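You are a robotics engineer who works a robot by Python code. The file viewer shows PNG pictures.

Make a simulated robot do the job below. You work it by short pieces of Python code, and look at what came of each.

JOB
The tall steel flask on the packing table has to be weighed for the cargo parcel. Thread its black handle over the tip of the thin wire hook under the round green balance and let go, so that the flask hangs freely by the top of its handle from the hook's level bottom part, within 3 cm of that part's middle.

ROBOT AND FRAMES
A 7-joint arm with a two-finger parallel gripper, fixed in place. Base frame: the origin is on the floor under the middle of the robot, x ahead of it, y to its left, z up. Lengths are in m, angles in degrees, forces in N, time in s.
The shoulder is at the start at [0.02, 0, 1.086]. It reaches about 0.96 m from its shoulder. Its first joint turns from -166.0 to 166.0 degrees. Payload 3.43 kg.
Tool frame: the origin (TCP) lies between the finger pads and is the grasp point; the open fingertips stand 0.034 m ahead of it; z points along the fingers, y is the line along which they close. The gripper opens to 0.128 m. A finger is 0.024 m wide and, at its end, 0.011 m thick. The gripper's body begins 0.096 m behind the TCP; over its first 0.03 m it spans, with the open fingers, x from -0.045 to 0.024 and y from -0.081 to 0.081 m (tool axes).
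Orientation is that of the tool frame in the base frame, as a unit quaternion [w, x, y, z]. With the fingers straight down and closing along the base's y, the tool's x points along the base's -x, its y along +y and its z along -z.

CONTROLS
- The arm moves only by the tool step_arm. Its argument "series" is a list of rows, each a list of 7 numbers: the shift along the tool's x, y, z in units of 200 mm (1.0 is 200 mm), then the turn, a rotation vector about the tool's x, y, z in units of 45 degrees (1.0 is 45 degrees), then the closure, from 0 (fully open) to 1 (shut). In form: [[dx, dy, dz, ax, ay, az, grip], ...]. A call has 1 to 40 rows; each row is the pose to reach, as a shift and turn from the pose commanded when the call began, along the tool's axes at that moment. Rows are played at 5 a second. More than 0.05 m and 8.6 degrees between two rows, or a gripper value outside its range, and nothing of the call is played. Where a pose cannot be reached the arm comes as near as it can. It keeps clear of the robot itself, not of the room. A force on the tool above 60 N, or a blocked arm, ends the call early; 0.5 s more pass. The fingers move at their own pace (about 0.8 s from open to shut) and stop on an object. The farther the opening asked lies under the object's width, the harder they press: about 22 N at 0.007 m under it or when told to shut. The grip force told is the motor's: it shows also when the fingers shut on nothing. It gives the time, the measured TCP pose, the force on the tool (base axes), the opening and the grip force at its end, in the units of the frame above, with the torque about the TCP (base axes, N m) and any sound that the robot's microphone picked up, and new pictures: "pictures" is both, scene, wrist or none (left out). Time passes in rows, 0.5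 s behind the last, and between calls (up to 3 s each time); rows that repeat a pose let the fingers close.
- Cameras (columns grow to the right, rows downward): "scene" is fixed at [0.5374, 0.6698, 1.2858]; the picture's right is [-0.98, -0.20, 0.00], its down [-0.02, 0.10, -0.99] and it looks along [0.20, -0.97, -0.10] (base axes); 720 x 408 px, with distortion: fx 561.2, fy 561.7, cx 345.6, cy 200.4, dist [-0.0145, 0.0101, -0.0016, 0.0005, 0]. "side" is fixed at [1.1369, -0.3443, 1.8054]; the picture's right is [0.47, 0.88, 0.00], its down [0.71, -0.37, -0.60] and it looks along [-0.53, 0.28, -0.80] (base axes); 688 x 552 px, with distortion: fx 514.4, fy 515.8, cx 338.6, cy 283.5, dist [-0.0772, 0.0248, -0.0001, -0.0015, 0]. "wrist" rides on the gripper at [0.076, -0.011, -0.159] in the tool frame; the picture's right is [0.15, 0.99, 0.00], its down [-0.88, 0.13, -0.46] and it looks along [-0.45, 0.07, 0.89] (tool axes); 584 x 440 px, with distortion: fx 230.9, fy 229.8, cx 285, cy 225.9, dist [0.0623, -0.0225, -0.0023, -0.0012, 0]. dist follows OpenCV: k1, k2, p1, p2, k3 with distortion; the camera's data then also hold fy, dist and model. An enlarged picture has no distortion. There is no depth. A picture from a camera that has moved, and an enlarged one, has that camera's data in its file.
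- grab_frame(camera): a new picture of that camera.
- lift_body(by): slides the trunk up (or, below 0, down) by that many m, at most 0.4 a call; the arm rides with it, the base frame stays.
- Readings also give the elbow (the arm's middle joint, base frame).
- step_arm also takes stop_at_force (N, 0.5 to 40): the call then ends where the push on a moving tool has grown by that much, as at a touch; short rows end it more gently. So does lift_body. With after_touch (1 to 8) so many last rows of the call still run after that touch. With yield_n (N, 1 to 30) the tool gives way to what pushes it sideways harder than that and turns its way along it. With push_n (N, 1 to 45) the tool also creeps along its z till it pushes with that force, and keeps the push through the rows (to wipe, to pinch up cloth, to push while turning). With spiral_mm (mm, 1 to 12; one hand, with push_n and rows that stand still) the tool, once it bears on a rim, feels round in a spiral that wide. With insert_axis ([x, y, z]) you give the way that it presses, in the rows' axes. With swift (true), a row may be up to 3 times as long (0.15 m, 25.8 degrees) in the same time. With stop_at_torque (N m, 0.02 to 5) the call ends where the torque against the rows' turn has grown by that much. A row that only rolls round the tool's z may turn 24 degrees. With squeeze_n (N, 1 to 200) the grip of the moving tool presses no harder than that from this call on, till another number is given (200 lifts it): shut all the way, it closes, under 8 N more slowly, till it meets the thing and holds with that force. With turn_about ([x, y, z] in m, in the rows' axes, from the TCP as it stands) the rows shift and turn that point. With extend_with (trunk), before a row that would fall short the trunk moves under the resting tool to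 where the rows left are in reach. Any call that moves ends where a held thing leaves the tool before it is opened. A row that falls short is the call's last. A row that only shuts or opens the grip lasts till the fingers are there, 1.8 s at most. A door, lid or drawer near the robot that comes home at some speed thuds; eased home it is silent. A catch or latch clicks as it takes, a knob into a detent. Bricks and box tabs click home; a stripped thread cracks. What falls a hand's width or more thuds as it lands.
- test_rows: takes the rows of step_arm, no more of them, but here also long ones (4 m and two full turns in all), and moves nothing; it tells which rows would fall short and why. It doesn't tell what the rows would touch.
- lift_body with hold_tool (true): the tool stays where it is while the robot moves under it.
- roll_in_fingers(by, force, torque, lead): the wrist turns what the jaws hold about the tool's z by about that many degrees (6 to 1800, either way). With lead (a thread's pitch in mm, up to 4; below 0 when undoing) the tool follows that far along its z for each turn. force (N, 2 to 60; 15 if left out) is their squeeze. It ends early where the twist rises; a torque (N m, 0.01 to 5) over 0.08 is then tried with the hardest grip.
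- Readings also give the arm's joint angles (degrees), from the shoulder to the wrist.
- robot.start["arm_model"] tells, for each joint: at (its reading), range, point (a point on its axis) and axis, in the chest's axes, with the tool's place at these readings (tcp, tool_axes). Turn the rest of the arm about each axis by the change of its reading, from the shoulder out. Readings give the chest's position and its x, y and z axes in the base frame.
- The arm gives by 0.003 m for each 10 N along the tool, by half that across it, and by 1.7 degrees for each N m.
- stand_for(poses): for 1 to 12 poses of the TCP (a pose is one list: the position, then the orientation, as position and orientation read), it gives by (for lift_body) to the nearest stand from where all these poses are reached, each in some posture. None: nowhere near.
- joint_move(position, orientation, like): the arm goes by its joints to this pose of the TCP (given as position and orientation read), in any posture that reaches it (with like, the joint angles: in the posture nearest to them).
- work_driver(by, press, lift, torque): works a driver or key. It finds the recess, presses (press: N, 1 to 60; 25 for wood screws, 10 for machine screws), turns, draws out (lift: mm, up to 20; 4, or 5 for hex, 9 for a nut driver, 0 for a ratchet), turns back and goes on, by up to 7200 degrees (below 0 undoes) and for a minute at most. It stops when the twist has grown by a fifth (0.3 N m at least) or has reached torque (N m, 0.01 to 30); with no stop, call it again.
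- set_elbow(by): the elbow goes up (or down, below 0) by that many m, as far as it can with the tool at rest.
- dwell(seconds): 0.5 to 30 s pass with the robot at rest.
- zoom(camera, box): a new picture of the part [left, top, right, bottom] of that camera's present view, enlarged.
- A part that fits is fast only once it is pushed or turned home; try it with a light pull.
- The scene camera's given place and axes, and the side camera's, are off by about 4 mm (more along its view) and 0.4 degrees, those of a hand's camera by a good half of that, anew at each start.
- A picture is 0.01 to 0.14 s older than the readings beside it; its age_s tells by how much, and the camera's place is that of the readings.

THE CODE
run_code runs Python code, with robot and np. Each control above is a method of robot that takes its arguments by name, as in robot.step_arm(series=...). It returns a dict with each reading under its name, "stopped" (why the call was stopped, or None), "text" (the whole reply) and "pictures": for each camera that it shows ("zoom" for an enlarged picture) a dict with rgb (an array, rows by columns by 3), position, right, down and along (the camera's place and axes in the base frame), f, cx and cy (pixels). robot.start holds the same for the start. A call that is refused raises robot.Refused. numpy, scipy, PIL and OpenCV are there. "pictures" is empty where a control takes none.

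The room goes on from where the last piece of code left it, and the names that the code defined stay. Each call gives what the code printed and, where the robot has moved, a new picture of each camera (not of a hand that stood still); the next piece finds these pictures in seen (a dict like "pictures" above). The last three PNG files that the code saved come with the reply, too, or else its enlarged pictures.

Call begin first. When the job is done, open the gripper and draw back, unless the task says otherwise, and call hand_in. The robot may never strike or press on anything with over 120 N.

Request:
begin()

```text
The code runs in /workdir/runs/start0.
clock: 0.0
position: [0.4606, -0.0362, 1.2645]
orientation: [0.0, 0.0, 1.0, 0.0]
wrist_force: [0.1, -0.4, 0.4]
moment: [0.01, -0.02, 0.01]
finger_gap: 0.128
gripper_force: 0.1
joint angles: [7.0, 10.2, 2.8, 72.4, -0.5, 97.4, -4.4]
elbow: [0.1202, -0.01, 1.435]
trunk travel left (down, up): [-0.15, 0.174]
chest position: [0.0008, 0.0005, 1.0865]
chest axes: [[1.0, 0.0004, 0.0], [-0.0004, 1.0, 0.0], [0.0, 0.0, 1.0]]
at 0 s; pictures: scene, wrist, side
```

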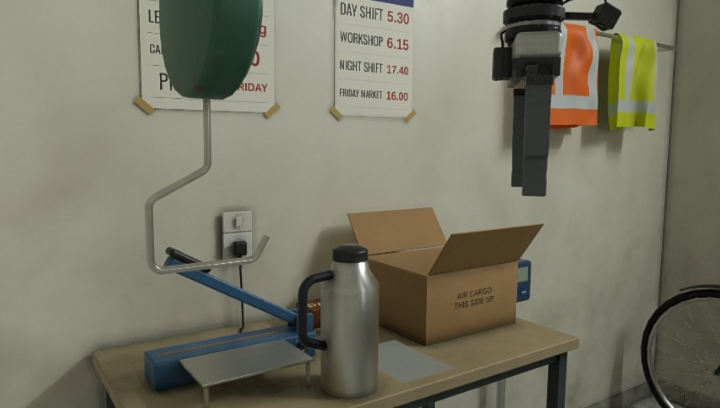

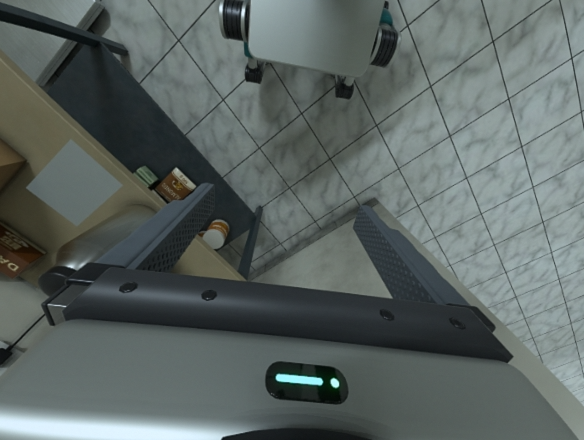

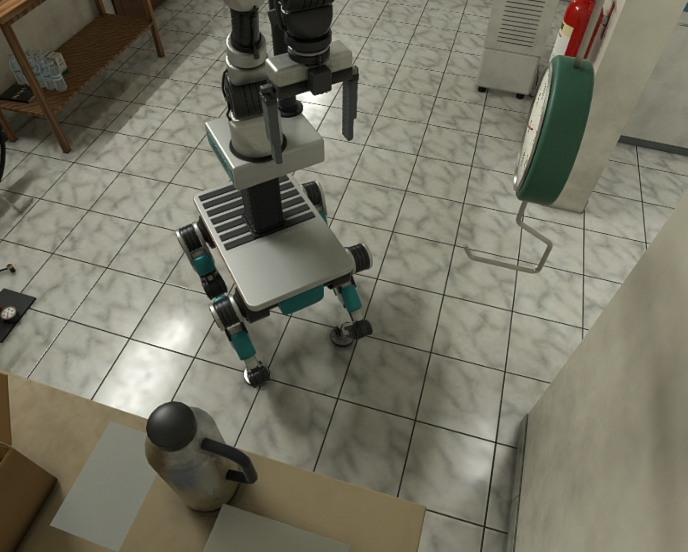

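```python
import json
print(robot.start.keys())
print(robot.start['arm_model'])
for k,v in robot.start['pictures'].items():
    print(k,{a:b for a,b in v.items() if a!='rgb'})
from PIL import Image
def save(p,name):
    Image.fromarray(np.asarray(p['rgb']).astype(np.uint8)).save(name)
Z={}
Z['s_fl']=robot.zoom(camera='scene',box=[260,230,420,408])['pictures']['zoom']
Z['s_hk']=robot.zoom(camera='scene',box=[120,90,300,290])['pictures']['zoom']
Z['d_fl']=robot.zoom(camera='side',box=[130,385,280,530])['pictures']['zoom']
for k,v in Z.items():
    save(v,k+'.png'); print(k,v['rgb'].shape,{a:b for a,b in v.items() if a!='rgb'})
```

```text
dict_keys(['stopped', 'text', 'clock', 'position', 'orientation', 'wrist_force', 'moment', 'finger_gap', 'gripper_force', 'joint angles', 'elbow', 'trunk travel left (down, up)', 'chest position', 'chest axes', 'pictures', 'arm_model'])
{'at': [7.03, 10.22, 2.78, 72.43, -0.5, 97.36, -4.38], 'range': [[-164.0, 164.0], [-84.0, 118.0], [-147.0, 147.0], [2.0, 147.0], [-164.0, 164.0], [-115.0, 115.0], [-172.0, 172.0]], 'point': [[0.02, 0.0, -0.15], [0.02, 0.0, 0.0], [0.039, -0.0023, 0.1063], [0.1187, -0.0104, 0.3479], [0.2248, -0.0188, 0.398], [0.4602, -0.0367, 0.4285], [0.4602, -0.0367, 0.3585]], 'axis': [[0.0, 0.0, -1.0], [0.1223, 0.9925, 0.0], [0.1761, -0.0217, 0.9841], [0.0749, 0.9972, 0.0086], [0.9889, -0.0754, 0.1282], [0.076, 0.9971, 0.0], [0.0, 0.0, -1.0]], 'slides': [False, False, False, False, False, False, False], 'tcp': [0.4602, -0.0367, 0.1775], 'tool_axes': [[-1.0, -0.0004, 0.0], [-0.0004, 1.0, 0.0], [0.0, 0.0, -1.0]]}
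scene {'position': array([0.5374, 0.6698, 1.2858]), 'right': array([-0.9797, -0.2004,  0.    ]), 'down': array([-0.0204,  0.0997, -0.9948]), 'along': array([ 0.1994, -0.9746, -0.1017]), 'f': 561.2, 'cx': 345.6, 'cy': 200.4, 'fy': 561.7, 'dist': array([-0.0145,  0.0101, -0.0016,  0.0005,  0.    ]), 'model': 'radial', 'age_s': 0.113}
wrist {'position': array([ 0.3834, -0.0472,  1.4233]), 'right': array([-1.471e-01,  9.891e-01, -7.000e-04]), 'down': array([0.8799, 0.1312, 0.4566]), 'along': array([ 0.4518,  0.0666, -0.8896]), 'f': 230.9, 'cx': 285.0, 'cy': 225.9, 'fy': 229.8, 'dist': array([ 0.0623, -0.0225, -0.0023, -0.0012,  0.    ]), 'model': 'radial', 'age_s': 0.018}
side {'position': array([ 1.1369, -0.3443,  1.8054]), 'right': array([0.4683, 0.8836, 0.    ]), 'down': array([ 0.7064, -0.3743, -0.6008]), 'along': array([-0.5308,  0.2813, -0.7994]), 'f': 514.4, 'cx': 338.6, 'cy': 283.5, 'fy': 515.8, 'dist': array([-0.0772,  0.0248, -0.0001, -0.0015,  0.    ]), 'model': 'radial', 'age_s': 0.125}
s_fl (411, 720, 3) {'position': array([0.5374, 0.6698, 1.2858]), 'right': array([-0.9797, -0.2004,  0.    ]), 'down': array([-0.0204,  0.0997, -0.9948]), 'along': array([ 0.1994, -0.9746, -0.1017]), 'f': 1292.6, 'cx': 372.9, 'cy': -68.2, 'age_s': 0.113}
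s_hk (411, 720, 3) {'position': array([0.5374, 0.6698, 1.2858]), 'right': array([-0.9797, -0.2004,  0.    ]), 'down': array([-0.0204,  0.0997, -0.9948]), 'along': array([ 0.1994, -0.9746, -0.1017]), 'f': 1152.4, 'cx': 639.1, 'cy': 226.5, 'age_s': 0.113}
d_fl (548, 688, 3) {'position': array([ 1.1369, -0.3443,  1.8054]), 'right': array([0.4683, 0.8836, 0.    ]), 'down': array([ 0.7064, -0.3743, -0.6008]), 'along': array([-0.5308,  0.2813, -0.7994]), 'f': 1866.5, 'cx': 838.7, 'cy': -368.8, 'age_s': 0.125}
at 0 s; pictures: s_fl.png, s_hk.png, d_fl.png
```

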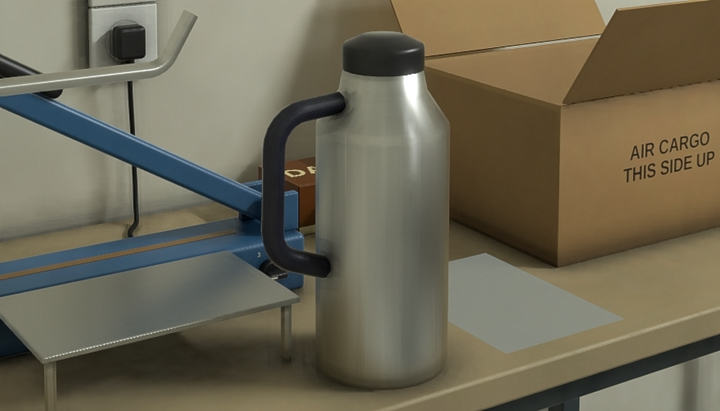

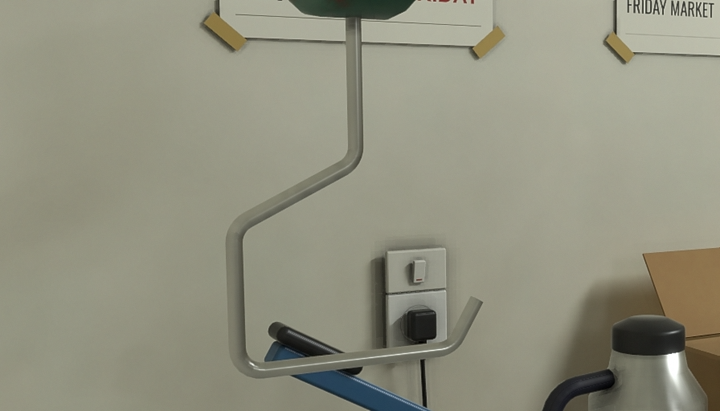

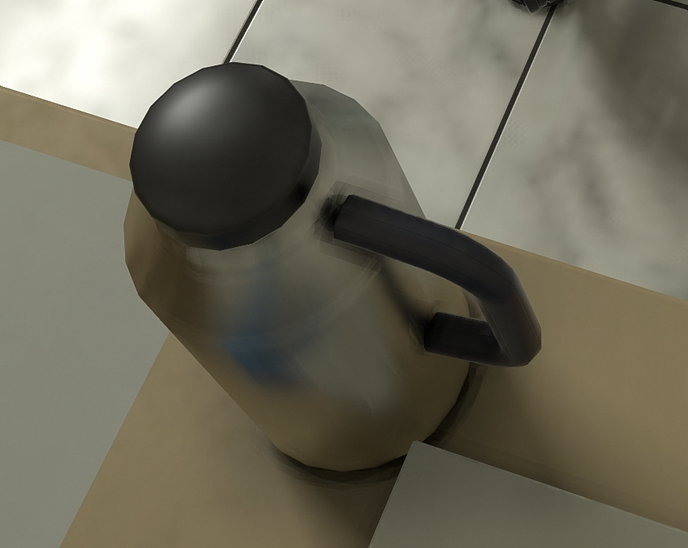

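```python
Z['d_hk']=robot.zoom(camera='side',box=[440,180,580,292])['pictures']['zoom']
Z['s_hk2']=robot.zoom(camera='scene',box=[110,165,310,285])['pictures']['zoom']
Z['d_bal']=robot.zoom(camera='side',box=[420,30,688,292])['pictures']['zoom']
for k in ['d_hk','s_hk2','d_bal']:
    v=Z[k];save(v,k+'.png'); print(k,v['rgb'].shape,{a:b for a,b in v.items() if a in('f','cx','cy')})
```

```text
d_hk (548, 688, 3) {'f': 2442.8, 'cx': -483.5, 'cy': 503.5}
s_hk2 (411, 720, 3) {'f': 1918.4, 'cx': 824.9, 'cy': 120.8}
d_bal (548, 688, 3) {'f': 1028.3, 'cx': -65.3, 'cy': 530.2}
at 0 s; pictures: d_hk.png, s_hk2.png, d_bal.png
```

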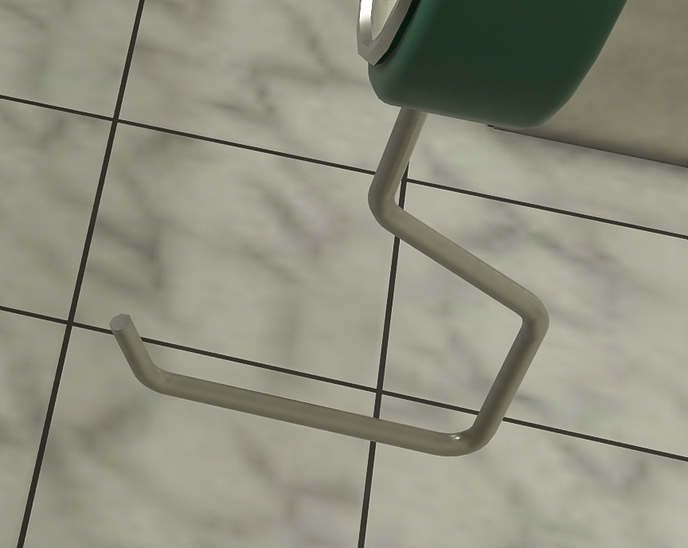

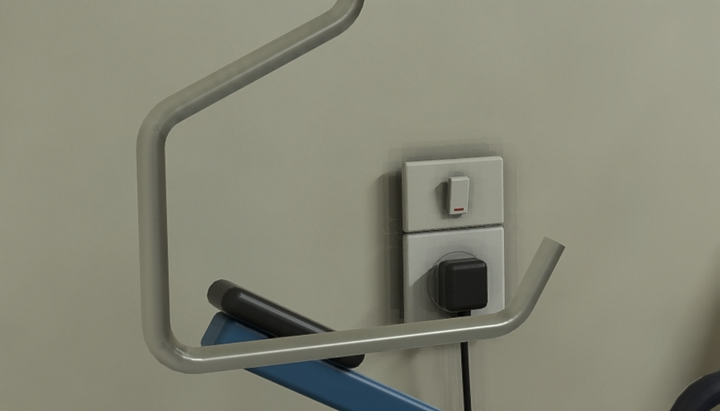

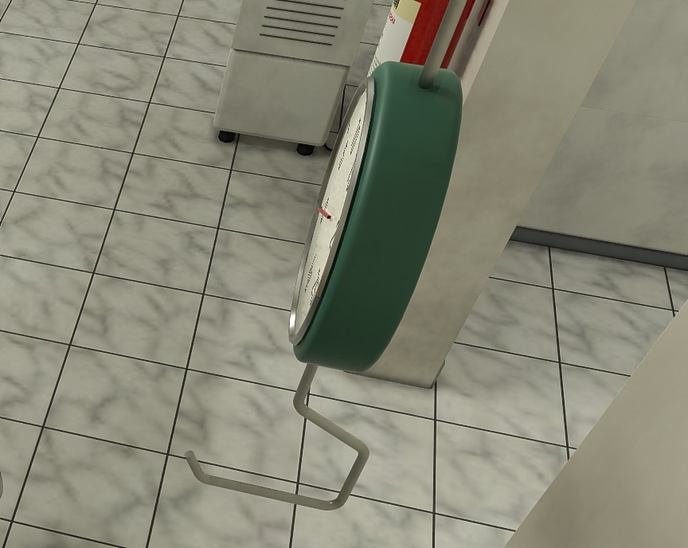

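```python
import cv2
np.set_printoptions(precision=4,suppress=True)
def ray(p,u,v):
    if p.get('dist') is not None:
        K=np.array([[p['f'],0,p['cx']],[0,p.get('fy',p['f']),p['cy']],[0,0,1]])
        x,y=cv2.undistortPoints(np.array([[[u,v]]],float),K,np.array(p['dist']))[0,0]
    else:
        x=(u-p['cx'])/p['f'];y=(v-p['cy'])/p['f']
    d=x*np.array(p['right'])+y*np.array(p['down'])+np.array(p['along'])
    return np.array(p['position']),d/np.linalg.norm(d)
def tri(*obs):
    A=np.zeros((3,3));b=np.zeros(3);R=[]
    for p,u,v in obs:
        o,d=ray(p,u,v);M=np.eye(3)-np.outer(d,d);A+=M;b+=M@o;R.append((o,M))
    X=np.linalg.solve(A,b)
    return X,[round(float(np.linalg.norm(M@(X-o))),4) for o,M in R]
def proj(p,X):
    X=np.atleast_2d(X)-np.array(p['position'])
    c=np.stack([X@p['right'],X@p['down'],X@p['along']],1)
    if p.get('dist') is not None:
        K=np.array([[p['f'],0,p['cx']],[0,p.get('fy',p['f']),p['cy']],[0,0,1]])
        return cv2.projectPoints(c,np.zeros(3),np.zeros(3),K,np.array(p['dist']))[0][:,0]
    return np.stack([p['cx']+p['f']*c[:,0]/c[:,2],p['cy']+p['f']*c[:,1]/c[:,2]],1)
def onz(p,u,v,z):
    o,d=ray(p,u,v);return o+d*(z-o[2])/d[2]
H={}
H['tip']=tri((Z['s_hk2'],554,241),(Z['d_hk'],121,322))
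H['c1']=tri((Z['s_hk2'],511,323),(Z['d_hk'],153,381))
H['c2']=tri((Z['s_hk2'],158,365),(Z['d_hk'],473,449))
H['c3']=tri((Z['s_hk2'],150,124),(Z['d_hk'],541,310))
H['c4']=tri((Z['s_hk'],355,163),(Z['d_hk'],378,210))
H['top']=tri((Z['s_hk'],353,18),(Z['d_hk'],413,108))
for k,v in H.items():print(k,v)
F={}
F['cap']=tri((Z['s_fl'],383,37),(Z['d_fl'],220,145))
F['h_top']=tri((Z['s_fl'],340,102),(Z['d_fl'],342,217))
F['h_bot']=tri((Z['s_fl'],326,267),(Z['d_fl'],432,333))
F['h_c1']=tri((Z['s_fl'],276,122),(Z['d_fl'],495,275))
F['h_c2']=tri((Z['s_fl'],274,250),(Z['d_fl'],523,347))
for k,v in F.items():print(k,v)
```

```text
tip (array([0.7483, 0.09  , 1.1835]), [0.0033, 0.0033])
c1 (array([0.7596, 0.1009, 1.1584]), [0.0036, 0.0036])
c2 (array([0.8366, 0.177 , 1.1594]), [0.0021, 0.0021])
c3 (array([0.8362, 0.1769, 1.2294]), [0.0019, 0.0019])
c4 (array([0.7949, 0.1348, 1.2583]), [0.0031, 0.0031])
top (array([0.8115, 0.104 , 1.3317]), [0.0058, 0.0058])
cap (array([ 0.7588, -0.4328,  1.075 ]), [0.0055, 0.0055])
h_top (array([ 0.7894, -0.402 ,  1.0232]), [0.0039, 0.0039])
h_bot (array([ 0.8006, -0.3928,  0.8779]), [0.0041, 0.0041])
h_c1 (array([ 0.8366, -0.3549,  1.014 ]), [0.0067, 0.0067])
h_c2 (array([ 0.8365, -0.3559,  0.9039]), [0.0036, 0.0036])
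at 0 s; pictures: none, as the robot has not moved
```

```python
S=robot.start['pictures']['scene'];D=robot.start['pictures']['side'];W0=robot.start['pictures']['wrist']
# paper corners
print('paper',tri((Z['s_fl'],506,353),(D,110,422)), tri((Z['s_fl'],506,353),(W0,123,186)))
print('paper2',tri((Z['s_fl'],623,319),(D,110,422),(W0,72,140)))
print('plate',tri((Z['s_fl'],299,298),(Z['d_fl'],414,441)))
for z in (0.78,0.79,0.80):
    print(z,'table edge',onz(D,0,373,z),onz(D,425,505,z),onz(S,579,339,z),onz(S,92,354,z))
    print('box',onz(S,426,345,z),onz(S,516,322,z),onz(S,380,324,z),onz(D,55,487,z))
    print('flask base front',onz(Z['s_fl'],381,390,z))
print('wall corner',onz(D,527,415,0),onz(W0,372,198,0),onz(W0,250,278,0),onz(W0,584,415,0),onz(D,515,552,0))
Z['s_all']=robot.zoom(camera='scene',box=[280,190,620,408])['pictures']['zoom']
Z['d_all']=robot.zoom(camera='side',box=[0,350,260,552])['pictures']['zoom']
Z['d_bal2']=robot.zoom(camera='side',box=[480,0,688,210])['pictures']['zoom']
for k in ['s_all','d_all','d_bal2']:
    v=Z[k];save(v,k+'.png')
```

```text
paper (array([ 0.6103, -0.5565,  0.7787]), [0.0536, 0.0536]) (array([ 0.6475, -0.4617,  0.7865]), [0.0024, 0.0024])
paper2 (array([ 0.5467, -0.5786,  0.7752]), [0.0055, 0.0032, 0.0042])
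plate (array([ 0.8316, -0.4205,  0.8371]), [0.0031, 0.0031])
0.78 table edge [ 0.3208 -0.7791  0.78  ] [ 0.9995 -0.0844  0.78  ] [ 0.2262 -0.8308  0.78  ] [ 1.3978 -0.4836  0.78  ]
box [ 0.613  -0.7098  0.78  ] [ 0.3733 -0.9441  0.78  ] [ 0.7498 -0.8507  0.78  ] [ 0.6366 -0.7103  0.78  ]
flask base front [ 0.7445 -0.3772  0.78  ]
0.79 table edge [ 0.3287 -0.7749  0.79  ] [ 1.0008 -0.087   0.79  ] [ 0.2324 -0.8012  0.79  ] [ 1.3808 -0.4608  0.79  ]
box [ 0.6115 -0.6826  0.79  ] [ 0.3765 -0.9122  0.79  ] [ 0.7456 -0.8206  0.79  ] [ 0.6415 -0.7068  0.79  ]
flask base front [ 0.7404 -0.3565  0.79  ]
0.8 table edge [ 0.3367 -0.7707  0.8   ] [ 1.0022 -0.0895  0.8   ] [ 0.2385 -0.7715  0.8   ] [ 1.3638 -0.438   0.8   ]
box [ 0.61   -0.6553  0.8   ] [ 0.3798 -0.8803  0.8   ] [ 0.7414 -0.7906  0.8   ] [ 0.6464 -0.7032  0.8   ]
flask base front [ 0.7363 -0.3358  0.8   ]
wall corner [0.8093 0.6263 0.    ] [0.8222 0.5864 0.    ] [ 1.6014 -0.1432  0.    ] [3.0709 3.8855 0.    ] [1.1586 0.2887 0.    ]
at 0 s; pictures: s_all.png, d_all.png, d_bal2.png
```

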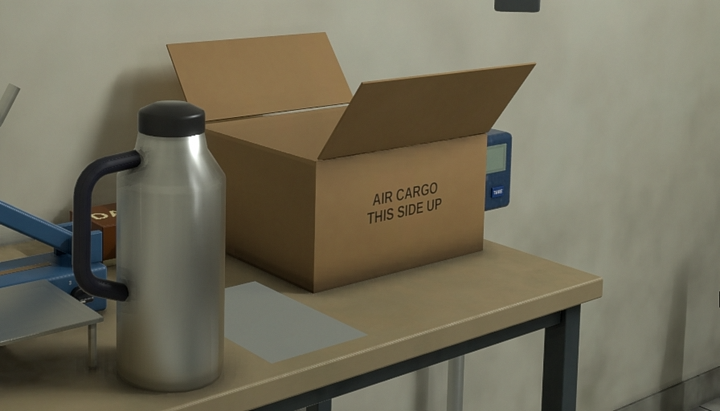

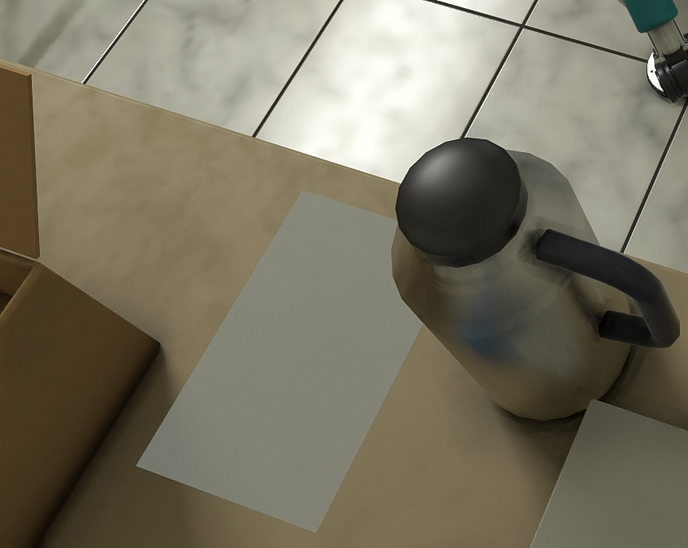

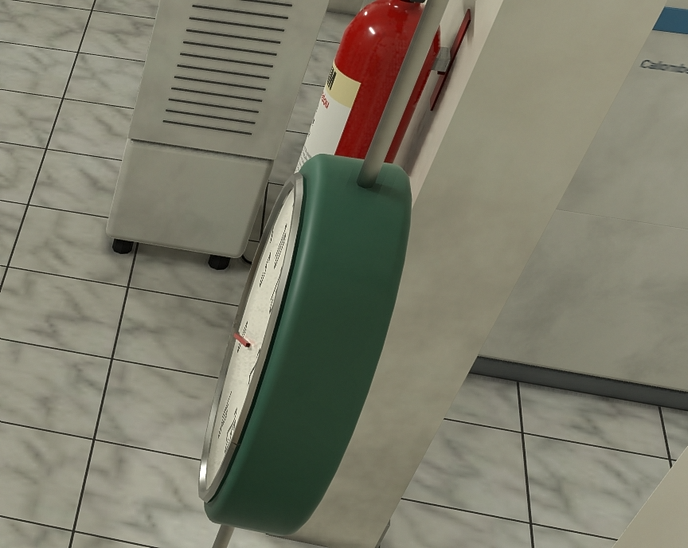

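```python
from scipy.spatial.transform import Rotation as Rot
from scipy.optimize import least_squares
AM=robot.start['arm_model']
at=np.array(AM['at']);PT=np.array(AM['point']);AX=np.array(AM['axis']);AX/=np.linalg.norm(AX,axis=1)[:,None]
RNG=np.array(AM['range'])
T0=np.array(AM['tcp']);R0=np.array(AM['tool_axes']).T
CH=np.array(robot.start['chest position'])
def fk(q,ch=None,full=False):
    ch=CH if ch is None else ch
    R=np.eye(3);t=np.zeros(3);pts=[]
    for i in range(7):
        Ri=Rot.from_rotvec(AX[i]*np.radians(q[i]-at[i])).as_matrix()
        ti=PT[i]-Ri@PT[i]
        t=R@ti+t;R=R@Ri
        pts.append(R@PT[i]+t+ch)
    if full: return R@T0+t+ch,R@R0,np.array(pts)
    return R@T0+t+ch,R@R0
def ik(p,R,q0,ch=None,w=2e-5):
    def f(q):
        pp,RR=fk(q,ch)
        return np.r_[(pp-p),0.3*Rot.from_matrix(RR@R.T).as_rotvec(),w*(q-q0)]
    s=least_squares(f,np.clip(q0,RNG[:,0]+1,RNG[:,1]-1),bounds=(RNG[:,0],RNG[:,1]))
    return s.x,np.linalg.norm(s.fun[:6])
def Rtool(yaw,pitch=0,roll=0):
    y=np.radians(yaw);p=np.radians(pitch)
    z=np.array([np.cos(y)*np.cos(p),np.sin(y)*np.cos(p),-np.sin(p)])
    x=np.array([np.cos(y)*np.sin(p),np.sin(y)*np.sin(p),np.cos(p)])
    R=np.stack([x,np.cross(z,x),z],1)
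    return R@Rot.from_rotvec([0,0,np.radians(roll)]).as_matrix()
def quat(R):
    x,y,z,w=Rot.from_matrix(R).as_quat();return [float(w),float(x),float(y),float(z)]
def Rq(q): return Rot.from_quat([q[1],q[2],q[3],q[0]]).as_matrix()
rng=np.random.default_rng(0)
poses={'pre':([0.64,-0.313,0.93],-45,0),'pick':([0.76,-0.433,0.93],-45,0),'prehook':([0.77,0.0,1.11],45,0),'hook':([0.853,0.084,1.11],45,0),'tilt':([0.798,0.139,1.05],45,45),'out':([0.70,0.04,1.05],45,45)}
for base in (0,180):
    print('roll base',base)
    for k,(p,yaw,roll) in poses.items():
        sols=[]
        for i in range(12):
            q0=np.array([0,40,0,70,0,0,0])+rng.uniform(-1,1,7)*[40,20,60,20,160,80,160]
            q,e=ik(np.array(p),Rtool(yaw,0,roll+base),q0)
            if e<2e-3: sols.append((np.min(np.minimum(q-RNG[:,0],RNG[:,1]-q)),q))
        sols.sort(key=lambda s:-s[0])
        print(k,[np.round(s[1]).astype(int).tolist() for s in sols[:4]])
Z['g1']=robot.zoom(camera='side',box=[240,30,390,180])['pictures']['zoom'];save(Z['g1'],'g1.png')
Z['g2']=robot.zoom(camera='scene',box=[440,0,640,205])['pictures']['zoom'];save(Z['g2'],'g2.png')
```

```text
roll base 0
pre [[53, 71, 45, 105, 8, -86, 137], [40, 62, 28, 105, 17, -83, 152], [12, 57, -6, 105, -149, 72, -4], [15, 57, -3, 105, -150, 73, -7]]
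pick [[49, 84, 50, 65, 3, -58, 129], [51, 86, 55, 65, -1, -58, 125], [53, 89, 60, 65, -3, -58, 122], [55, 94, 69, 65, -9, -57, 115]]
prehook [[39, 56, 37, 77, 86, 50, 47], [46, 61, 51, 77, 74, 42, 49], [10, 50, -12, 77, 114, 74, 52], [26, 50, 13, 77, -80, -62, -132]]
hook [[19, 63, 25, 56, 90, 47, 56], [20, 63, 27, 56, 89, 46, 56], [14, 61, 12, 56, 100, 53, 57], [18, 62, 22, 56, 92, 48, 56]]
tilt [[12, 57, 13, 77, -66, -55, -99], [19, 59, 26, 77, 107, 48, 78], [27, 63, 41, 77, 99, 40, 75], [17, 58, 22, 77, 110, 50, 79]]
out [[54, 64, 57, 98, 86, 36, 69], [43, 54, 39, 98, 98, 51, 70], [46, 56, 44, 98, 96, 47, 70], [36, 50, 28, 98, 103, 58, 72]]
roll base 180
pre [[-5, 62, -27, 105, 38, -63, 10], [-19, 71, -45, 105, 42, -53, 24], [14, 57, -4, 105, 30, -73, -6], [21, 57, 5, 105, 27, -76, -12]]
pick [[23, 72, -2, 65, 28, -50, -16], [23, 72, -3, 65, 28, -50, -16], [18, 73, -12, 65, 32, -47, -10], [14, 74, -20, 65, 35, -45, -6]]
prehook [[41, 57, 41, 77, -97, -47, 47], [22, 50, 8, 77, -77, -65, 48], [49, 66, 59, 77, 65, 36, -128], [13, 50, -6, 77, -69, -71, 51]]
hook [[9, 61, 3, 56, -74, -56, 58], [9, 61, 1, 56, -73, -57, 58], [8, 61, -1, 56, -71, -58, 59], [12, 61, 8, 56, 103, 54, -123]]
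tilt [[18, 58, 24, 77, -72, -49, 78], [25, 62, 37, 77, 101, 42, -105], [27, 64, 41, 77, -82, -40, 75], [30, 66, 46, 77, 95, 36, -106]]
out [[33, 49, 24, 98, -75, -60, 73], [44, 54, 41, 98, 97, 50, -110], [36, 50, 28, 98, 103, 58, -108], [8, 46, -10, 98, 119, 78, -100]]
at 0 s; pictures: g1.png, g2.png
```

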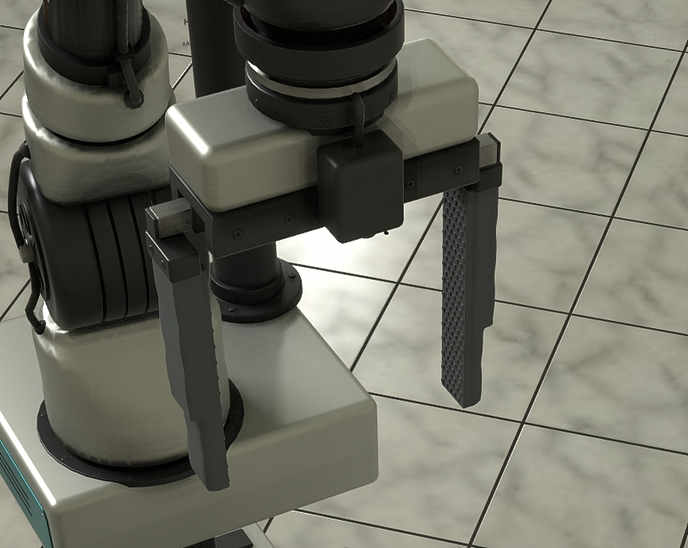

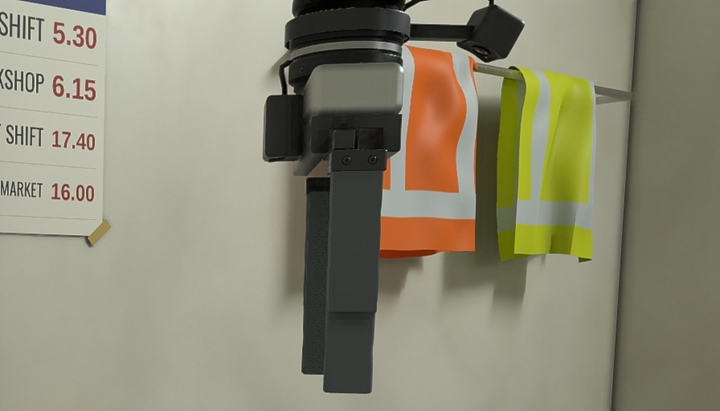

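```python
U=np.array([1,1,0])/2**.5;V=np.array([-1,1,0])/2**.5;ZZ=np.array([0,0,1.])
q=np.array([53,71,45,105,8,-86,137.])
path=[([0.64,-0.313,0.93],-45),([0.76,-0.433,0.93],-45),([0.76,-0.433,1.0],-45),([0.68,-0.33,1.05],-45),([0.72,-0.2,1.1],0),([0.74,-0.03,1.11],45),([0.853,0.084,1.11],45)]
for (a,ya),(b,yb) in zip(path[:-1],path[1:]):
    for s in np.linspace(0,1,9)[1:]:
        q,e=ik(np.array(a)*(1-s)+np.array(b)*s,Rtool(ya*(1-s)+yb*s),q)
        if s in(0.5,1): print(np.round(q),round(e,4),fk(q,full=True)[2][3])
qs=np.array(robot.start['joint angles'])
q1,e=ik(np.array([0.62,-0.06,1.15]),Rtool(45),np.array([54,64,57,98,86,36,50.]))
print(q1,e)
for s in np.linspace(0,1,7):
    p,R,pts=fk(qs*(1-s)+q1*s,full=True);print(p,R[:,2],pts[3])
```

```text
[ 51.  74.  44.  88.   7. -73. 136.] 0.0 [ 0.2627 -0.2586  1.1588]
[ 46.  81.  43.  65.   6. -58. 134.] 0.0 [ 0.2862 -0.2432  1.1193]
[ 47.  77.  44.  68.   9. -57. 132.] 0.0 [ 0.28   -0.2452  1.1444]
[ 48.  73.  45.  70.  12. -56. 130.] 0.0 [ 0.2735 -0.2452  1.168 ]
[ 52.  65.  47.  87.  15. -66. 131.] 0.0 [ 0.2503 -0.2473  1.2162]
[ 54.  58.  50. 101.  18. -74. 131.] 0.0 [ 0.2313 -0.2397  1.2565]
[ 61.  54.  54. 107.   0. -57. 139.] 0.0 [ 0.1941 -0.2515  1.2798]
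[ 68.  58.  63. 105. -25. -36. 149.] 0.0 [ 0.1674 -0.2791  1.2631]
[ 72.  81.  85.  97. -59.  -7. 157.] 0.0 [ 0.1672 -0.3265  1.1369]
[ 58. 105. 112.  83. -51.  32. 127.] 0.0 [ 0.2339 -0.2812  1.0081]
[ 47. 103. 113.  72. -51.  30. 125.] 0.0 [ 0.2888 -0.2336  1.0212]
[ 33. 101. 116.  56. -50.  31. 119.] 0.0 [ 0.3389 -0.1643  1.0359]
[ 73.0549  47.9192  60.6508 105.2494  76.0911  46.7705  43.6509] 2.702225104544703e-06
[ 0.4609 -0.0358  1.2643] [ 0.0002  0.     -1.    ] [ 0.1194 -0.0098  1.4344]
[ 0.4968 -0.0028  1.1921] [-0.021   0.2755 -0.9611] [ 0.1524 -0.0341  1.4217]
[0.5251 0.0238 1.1429] [ 0.0153  0.5486 -0.8359] [ 0.1761 -0.0702  1.4055]
[0.5529 0.0364 1.1202] [ 0.1296  0.7607 -0.636 ] [ 0.1874 -0.1147  1.3863]
[0.5817 0.0274 1.1196] [ 0.3101  0.8628 -0.3992] [ 0.1841 -0.1636  1.3645]
[ 0.6066 -0.0063  1.1323] [ 0.518   0.8376 -0.1739] [ 0.1656 -0.2126  1.3405]
[ 0.62 -0.06  1.15] [0.7071 0.7071 0.    ] [ 0.1322 -0.2572  1.3147]
at 0 s; pictures: none, as the robot has not moved
```

```python
LOG=[]
def show(r):
    print({k:r.get(k) for k in ['stopped','clock','position','orientation','wrist_force','moment','finger_gap','gripper_force','joint angles','elbow','chest position']})
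    for k in r:
        if k not in ['stopped','text','clock','position','orientation','wrist_force','moment','finger_gap','gripper_force','joint angles','elbow','chest position','chest axes','pictures','trunk travel left (down, up)']: print(k,r[k])
r=robot.joint_move(position=[0.62,-0.06,1.15],orientation=quat(Rtool(45)),like=[float(x) for x in q1])
print(r['text'])
```

```text
clock: 3.0
position: [0.6206, -0.0599, 1.1507]
orientation: [-0.27, 0.653, 0.27, 0.654]
wrist_force: [-0.9, 0.6, 0.3]
moment: [0.01, 0.0, -0.02]
finger_gap: 0.128
gripper_force: 0.1
joint angles: [72.1, 46.7, 59.1, 105.0, 77.2, 47.9, 43.5]
elbow: [0.1355, -0.2503, 1.3212]
trunk travel left (down, up): [-0.15, 0.174]
chest position: [-0.0003, -0.0004, 1.0854]
chest axes: [[1.0, 0.0, 0.0], [0.0, 1.0, 0.0], [0.0, 0.0, 1.0]]
at 3 s; pictures: scene, wrist, side
```

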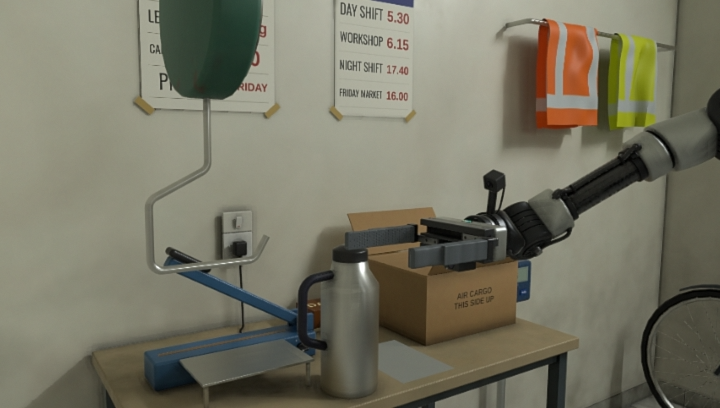

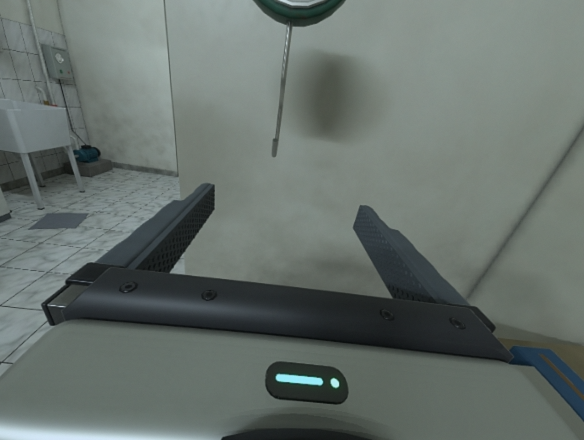

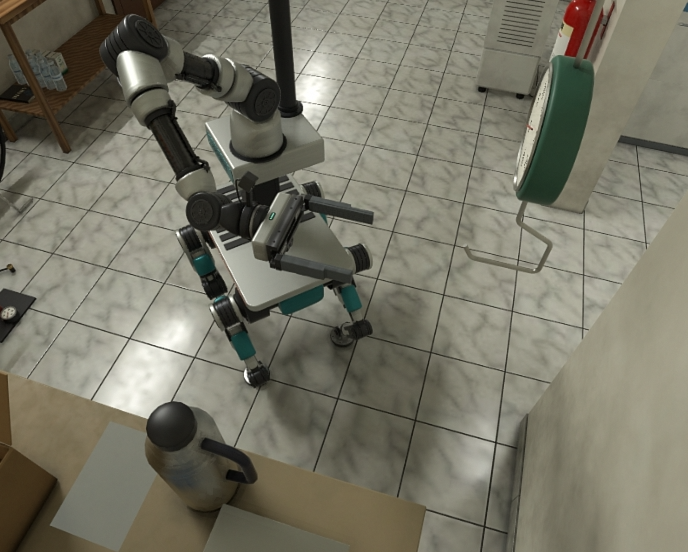

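```python
CMD={'p':np.array([0.62,-0.06,1.15]),'R':Rtool(45),'g':0.0}
def uvz(u,v,z): return u*U+v*V+z*ZZ
def touvz(p): p=np.asarray(p);return np.array([p@U,p@V,p[2]])
def rows_for(way,g=None):
    g=CMD['g'] if g is None else g
    return [[*map(float,CMD['R'].T@(p-CMD['p'])/0.2),*map(float,np.degrees(Rot.from_matrix(CMD['R'].T@R).as_rotvec())/45),float(g)] for p,R in way]
def interp(p,R,step=0.02,astep=4,p0=None,R0=None,ease=True,about=None):
    p0=CMD['p'] if p0 is None else p0;R0=CMD['R'] if R0 is None else R0
    rv=Rot.from_matrix(R@R0.T).as_rotvec()
    n=int(np.ceil(max(np.linalg.norm(p-p0)/step,np.degrees(np.linalg.norm(rv))/astep,1)*(1.5 if ease else 1)))
    out=[]
    for i in range(1,n+1):
        s=i/n
        if ease:s=3*s*s-2*s**3
        out.append((p0+(p-p0)*s,Rot.from_rotvec(rv*s).as_matrix()@R0))
    return out
LAST={}
def play(way,g=None,**kw):
    global LAST
    if g is not None: CMD['g']=g
    for i in range(0,len(way),40):
        w=way[i:i+40]
        r=robot.step_arm(series=rows_for(w),**kw);LAST=r
        if r['stopped']:
            print('STOPPED',r['stopped']);CMD['p']=np.array(r['position']);CMD['R']=Rq(r['orientation']);return r
        CMD['p'],CMD['R']=w[-1]
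    return r
def move(p=None,R=None,step=0.02,astep=4,g=None,ease=True,**kw):
    p=CMD['p'] if p is None else np.array(p,float);R=CMD['R'] if R is None else R
    return play(interp(p,R,step,astep,ease=ease),g,**kw)
def st(r):
    print('t',r['clock'],'uvz',touvz(r['position']),'err',np.array(r['position'])-CMD['p'],'aerr',np.degrees(Rot.from_matrix(Rq(r['orientation'])@CMD['R'].T).as_rotvec()).round(2),'F',touvz(r['wrist_force']).round(2),'M',touvz(r['moment']).round(3),'gap',r['finger_gap'],r['gripper_force'],'q',r['joint angles'],'stop',r['stopped'],[l for l in r['text'].split('\n') if 'sound' in l or 'short' in l])
def zm(cam,X,half):
    p=robot.grab_frame(camera=cam)['pictures'][cam]
    u,v=proj(p,X)[0];h,w=p['rgb'].shape[:2]
    hw=half*w/h
    u=np.clip(u,hw,w-hw);v=np.clip(v,half,h-half)
    return robot.zoom(camera=cam,box=[int(u-hw),int(v-half),int(u+hw),int(v+half)])['pictures']['zoom']
HK=np.array([0.795,0.135,1.20])
VW={}
for name,p,yaw in [('A',uvz(0.50,-0.36,1.15),30),('B',uvz(0.50,-0.60,1.15),60)]:
    r=move(p,Rtool(yaw));st(r)
    VW[name]={'r':r,'w':zm('wrist',HK,60),'s':zm('scene',p,60),'d':zm('side',p,70)}
save(VW['A']['w'],'a.png');save(VW['B']['w'],'b.png')
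```

```text
t 5.9 uvz [ 0.4994 -0.3605  1.1505] err [-0.0001 -0.0008  0.0005] aerr [ 0.08  0.02 -0.08] F [ 0.35 -0.07  0.3 ] M [ 0.035  0.007 -0.01 ] gap 0.128 0.0 q [59.0, 34.5, 65.3, 127.8, 144.5, 44.4, -7.1] stop None []
t 10.0 uvz [ 0.499  -0.5991  1.1497] err [-0.0013 -0.0001 -0.0003] aerr [-0.27  0.31 -0.02] F [0.64 0.49 0.9 ] M [-0.    -0.014 -0.01 ] gap 0.128 0.0 q [36.6, 71.4, 43.1, 36.1, 51.5, 72.7, 81.2] stop None []
at 10 s; pictures: scene, wrist, side, a.png, b.png
```

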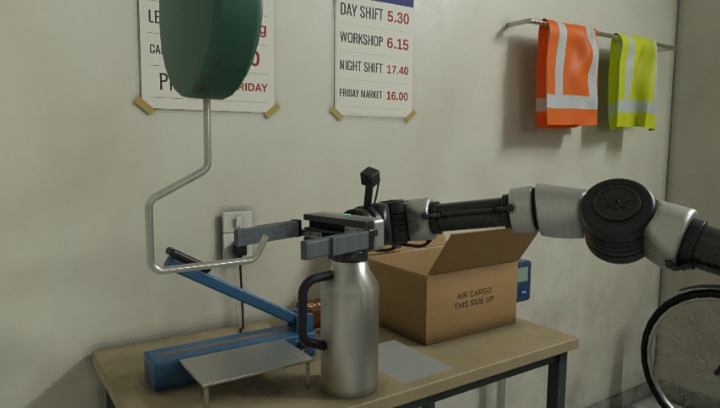

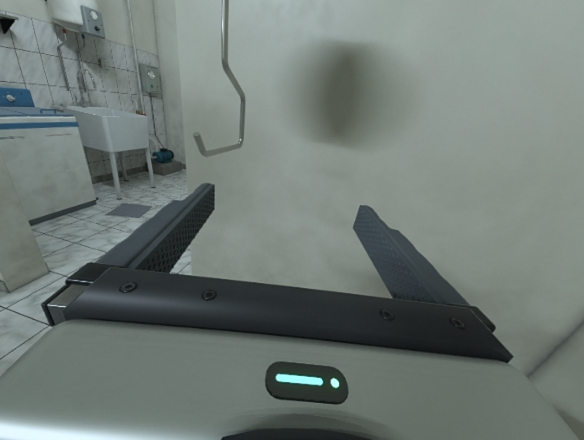

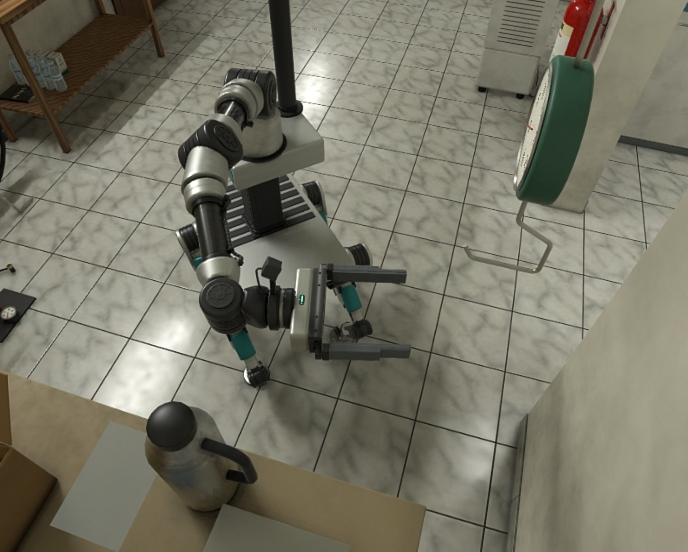

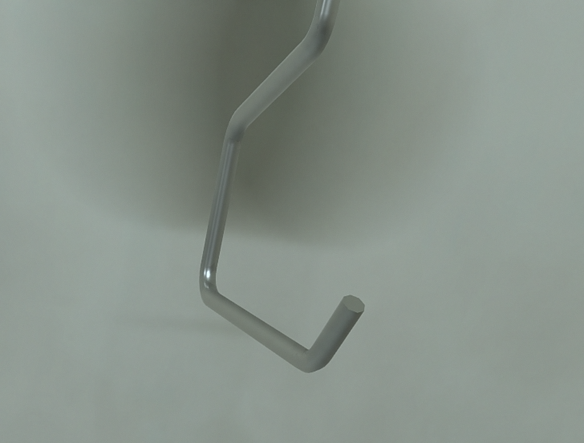

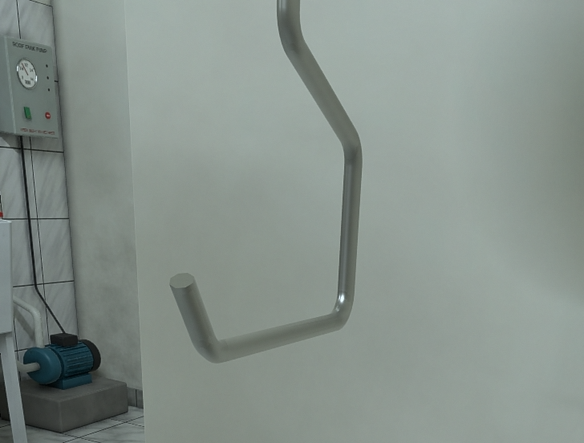

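```python
A=VW['A']['w'];B=VW['B']['w']
obsH={'tip':[(A,353,303),(B,182,281),(Z['s_hk2'],554,241),(Z['d_hk'],121,322)],
'c1':[(A,312,365),(B,213,355),(Z['s_hk2'],511,323),(Z['d_hk'],153,381)],
'c2':[(A,206,296),(B,343,319),(Z['s_hk2'],158,365),(Z['d_hk'],473,449)],
'c3':[(A,233,128),(B,353,143),(Z['s_hk2'],150,124),(Z['d_hk'],541,310)],
'c4':[(A,320,38),(B,289,38),(Z['s_hk'],355,163),(Z['d_hk'],378,210)]}
for k,o in obsH.items():
    X,e=tri(*o[:2]);X2,e2=tri(*o)
    print(k,touvz(X),e,'| all',touvz(X2),e2)
Z['w_bal']=robot.zoom(camera='wrist',box=[100,0,340,180])['pictures']['zoom']
save(VW['B']['s'],'a.png');save(VW['B']['d'],'b.png');save(VW['A']['d'],'c.png')
```

```text
tip [ 0.5959 -0.4619  1.1822] [0.0007, 0.0007] | all [ 0.5939 -0.4627  1.1826] [0.0019, 0.0008, 0.0038, 0.0035]
c1 [ 0.6119 -0.4624  1.1571] [0.0005, 0.0005] | all [ 0.6096 -0.4633  1.1577] [0.002, 0.0007, 0.0042, 0.0037]
c2 [ 0.7171 -0.4621  1.1573] [0.0001, 0.0001] | all [ 0.7173 -0.4631  1.1579] [0.0011, 0.001, 0.0028, 0.0028]
c3 [ 0.7199 -0.4609  1.2267] [0.0006, 0.0006] | all [ 0.7177 -0.4617  1.2273] [0.002, 0.0002, 0.0032, 0.0025]
c4 [ 0.6607 -0.4619  1.2567] [0.0014, 0.0014] | all [ 0.6587 -0.4627  1.2567] [0.0019, 0.0016, 0.0037, 0.0034]
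at 10 s; pictures: a.png, b.png, c.png
```

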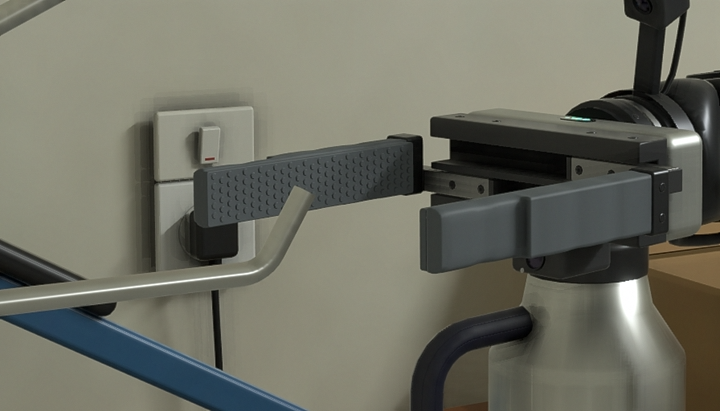

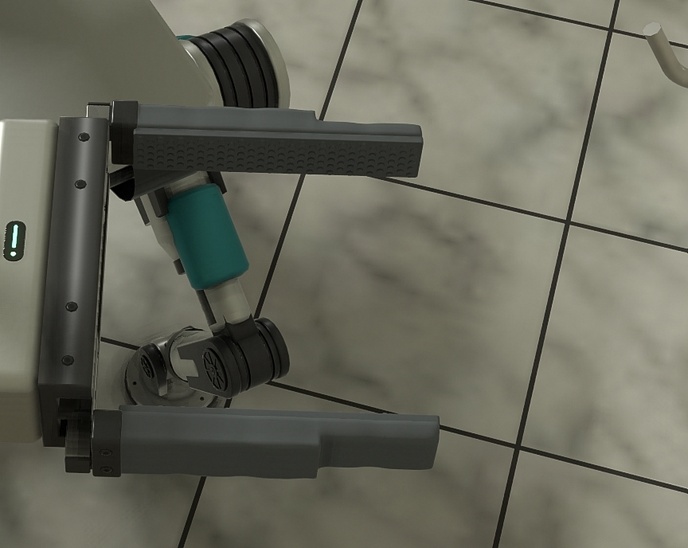

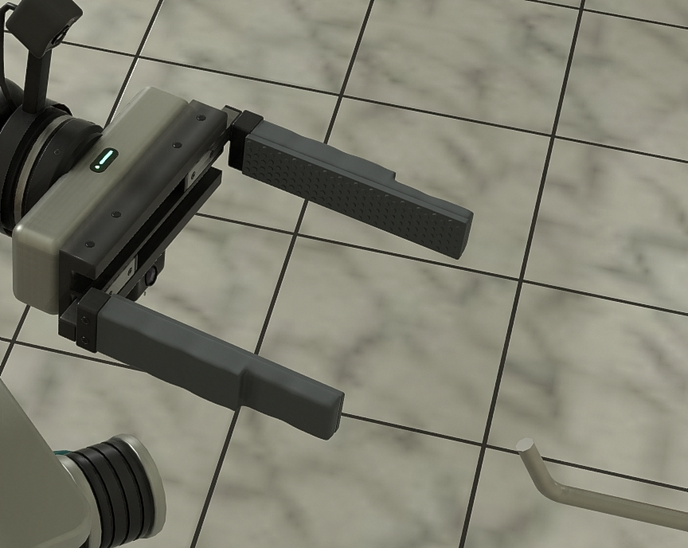

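```python
r=move(uvz(0.42,-0.55,1.15),Rtool(45));st(r)
way=interp(uvz(0.23,-0.62,1.12),Rtool(-45),step=0.03,astep=4)
print(len(way))
t=robot.test_rows(series=rows_for(way));print(t['text'])
```

```text
t 12.0 uvz [ 0.4203 -0.5494  1.1495] err [-0.0002  0.0006 -0.0005] aerr [ 0.36 -0.03  0.23] F [-0.57  0.    0.5 ] M [-0.007  0.021  0.01 ] gap 0.128 0.0 q [63.2, 53.8, 54.8, 87.7, 68.4, 49.0, 54.2] stop None []
34
every row is in reach
at 12 s; pictures: scene, wrist, side
```

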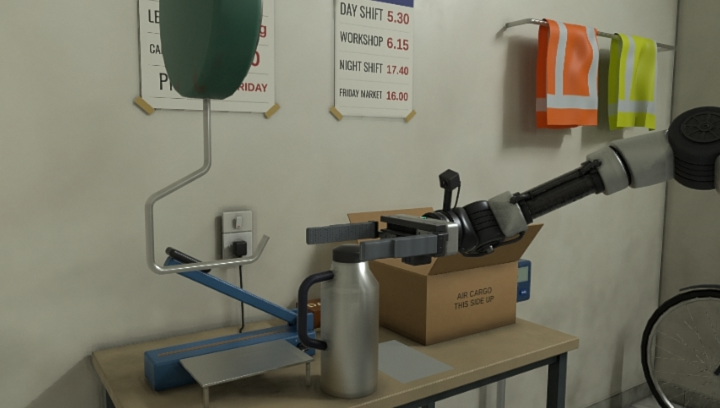

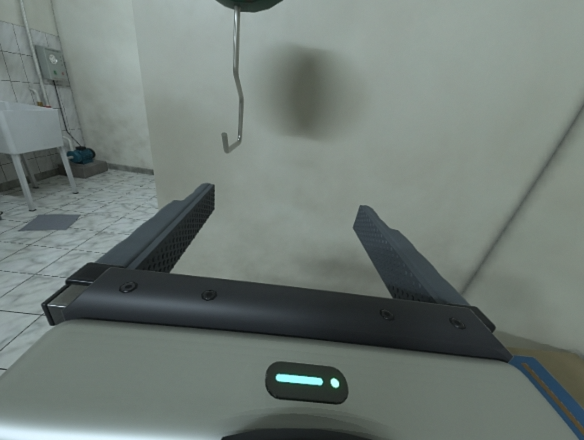

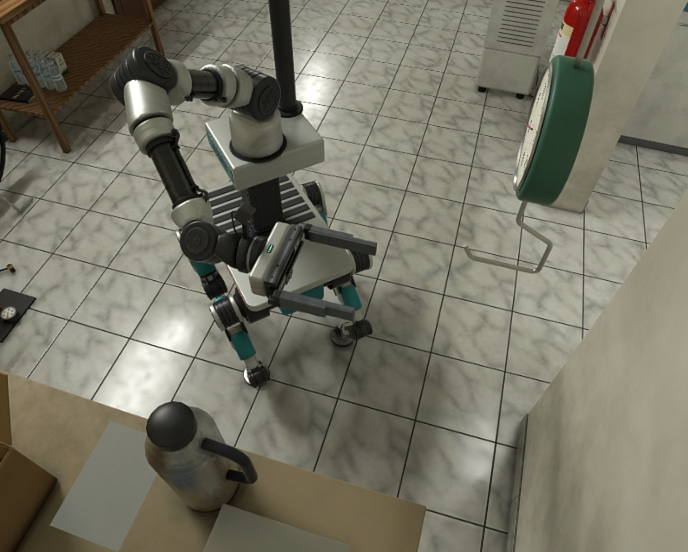

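```python
for i in range(0,34,6):
    r=play(way[i:i+6]);st(r);print(r['elbow'])
```

```text
t 13.7 uvz [ 0.4028 -0.5549  1.1471] err [-0.0017 -0.0005 -0.0004] aerr [-0.13 -0.13  0.03] F [-0.92  0.21  0.5 ] M [ 0.007 -0.021 -0.01 ] gap 0.128 0.0 q [68.3, 52.4, 58.4, 95.2, 76.9, 41.7, 45.0] stop None []
[0.1565, -0.2632, 1.2894]
t 15.5 uvz [ 0.3654 -0.5704  1.1415] err [ 0.0001 -0.0005  0.0001] aerr [-0.08 -0.01  0.02] F [0.49 0.35 0.8 ] M [-0.021 -0.021  0.01 ] gap 0.128 0.1 q [77.5, 51.0, 66.3, 109.8, 114.4, 30.9, 8.4] stop None []
[0.1147, -0.2772, 1.3014]
t 17.4 uvz [ 0.3169 -0.5873  1.1327] err [-0.0003  0.0007 -0.001 ] aerr [-0.01 -0.24 -0.09] F [ 0.28 -0.28  1.2 ] M [0.007 0.007 0.01 ] gap 0.128 0.0 q [71.1, 37.3, 55.7, 121.4, 158.8, 47.7, -16.6] stop None []
[0.1237, -0.2118, 1.3585]
t 18.4 uvz [ 0.307  -0.5923  1.1339] err [0.0172 0.0357 0.0076] aerr [-0.06 -0.24 17.3 ] F [-0.14  0.    0.2 ] M [ 0.021  0.021 -0.02 ] gap 0.128 0.1 q [54.3, 27.6, 35.4, 122.5, 164.0, 53.2, -6.2] stop None ['out of reach, approached as far as the arm can: row 2 (row 2: joint 5 at its end (1 is at the shoulder); short by 0.006 m and 3.0 degrees)']
[0.1488, -0.1448, 1.3919]
t 19.2 uvz [ 0.3054 -0.5922  1.1333] err [0.0304 0.0659 0.0122] aerr [-0.06 -0.15 32.47] F [-0.07 -0.35 -0.4 ] M [ 0.042 -0.014 -0.03 ] gap 0.128 0.1 q [48.3, 25.9, 28.2, 122.5, 163.8, 54.1, -2.5] stop None ['out of reach, approached as far as the arm can: row 1 (row 1: joint 5 at its end (1 is at the shoulder); short by 0.006 m and 3.0 degrees)']
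[0.1562, -0.1283, 1.3943]
t 21.6 uvz [ 0.2988 -0.5991  1.1325] err [0.0339 0.0634 0.0125] aerr [ 0.3   0.5  33.55] F [ 0.42 -0.42  0.5 ] M [ 0.028  0.    -0.01 ] gap 0.128 0.1 q [-14.8, 31.0, -45.6, 122.2, 163.8, 61.2, 30.2] stop None []
[0.2248, 0.028, 1.3813]
at 22 s; pictures: scene, wrist, side
```

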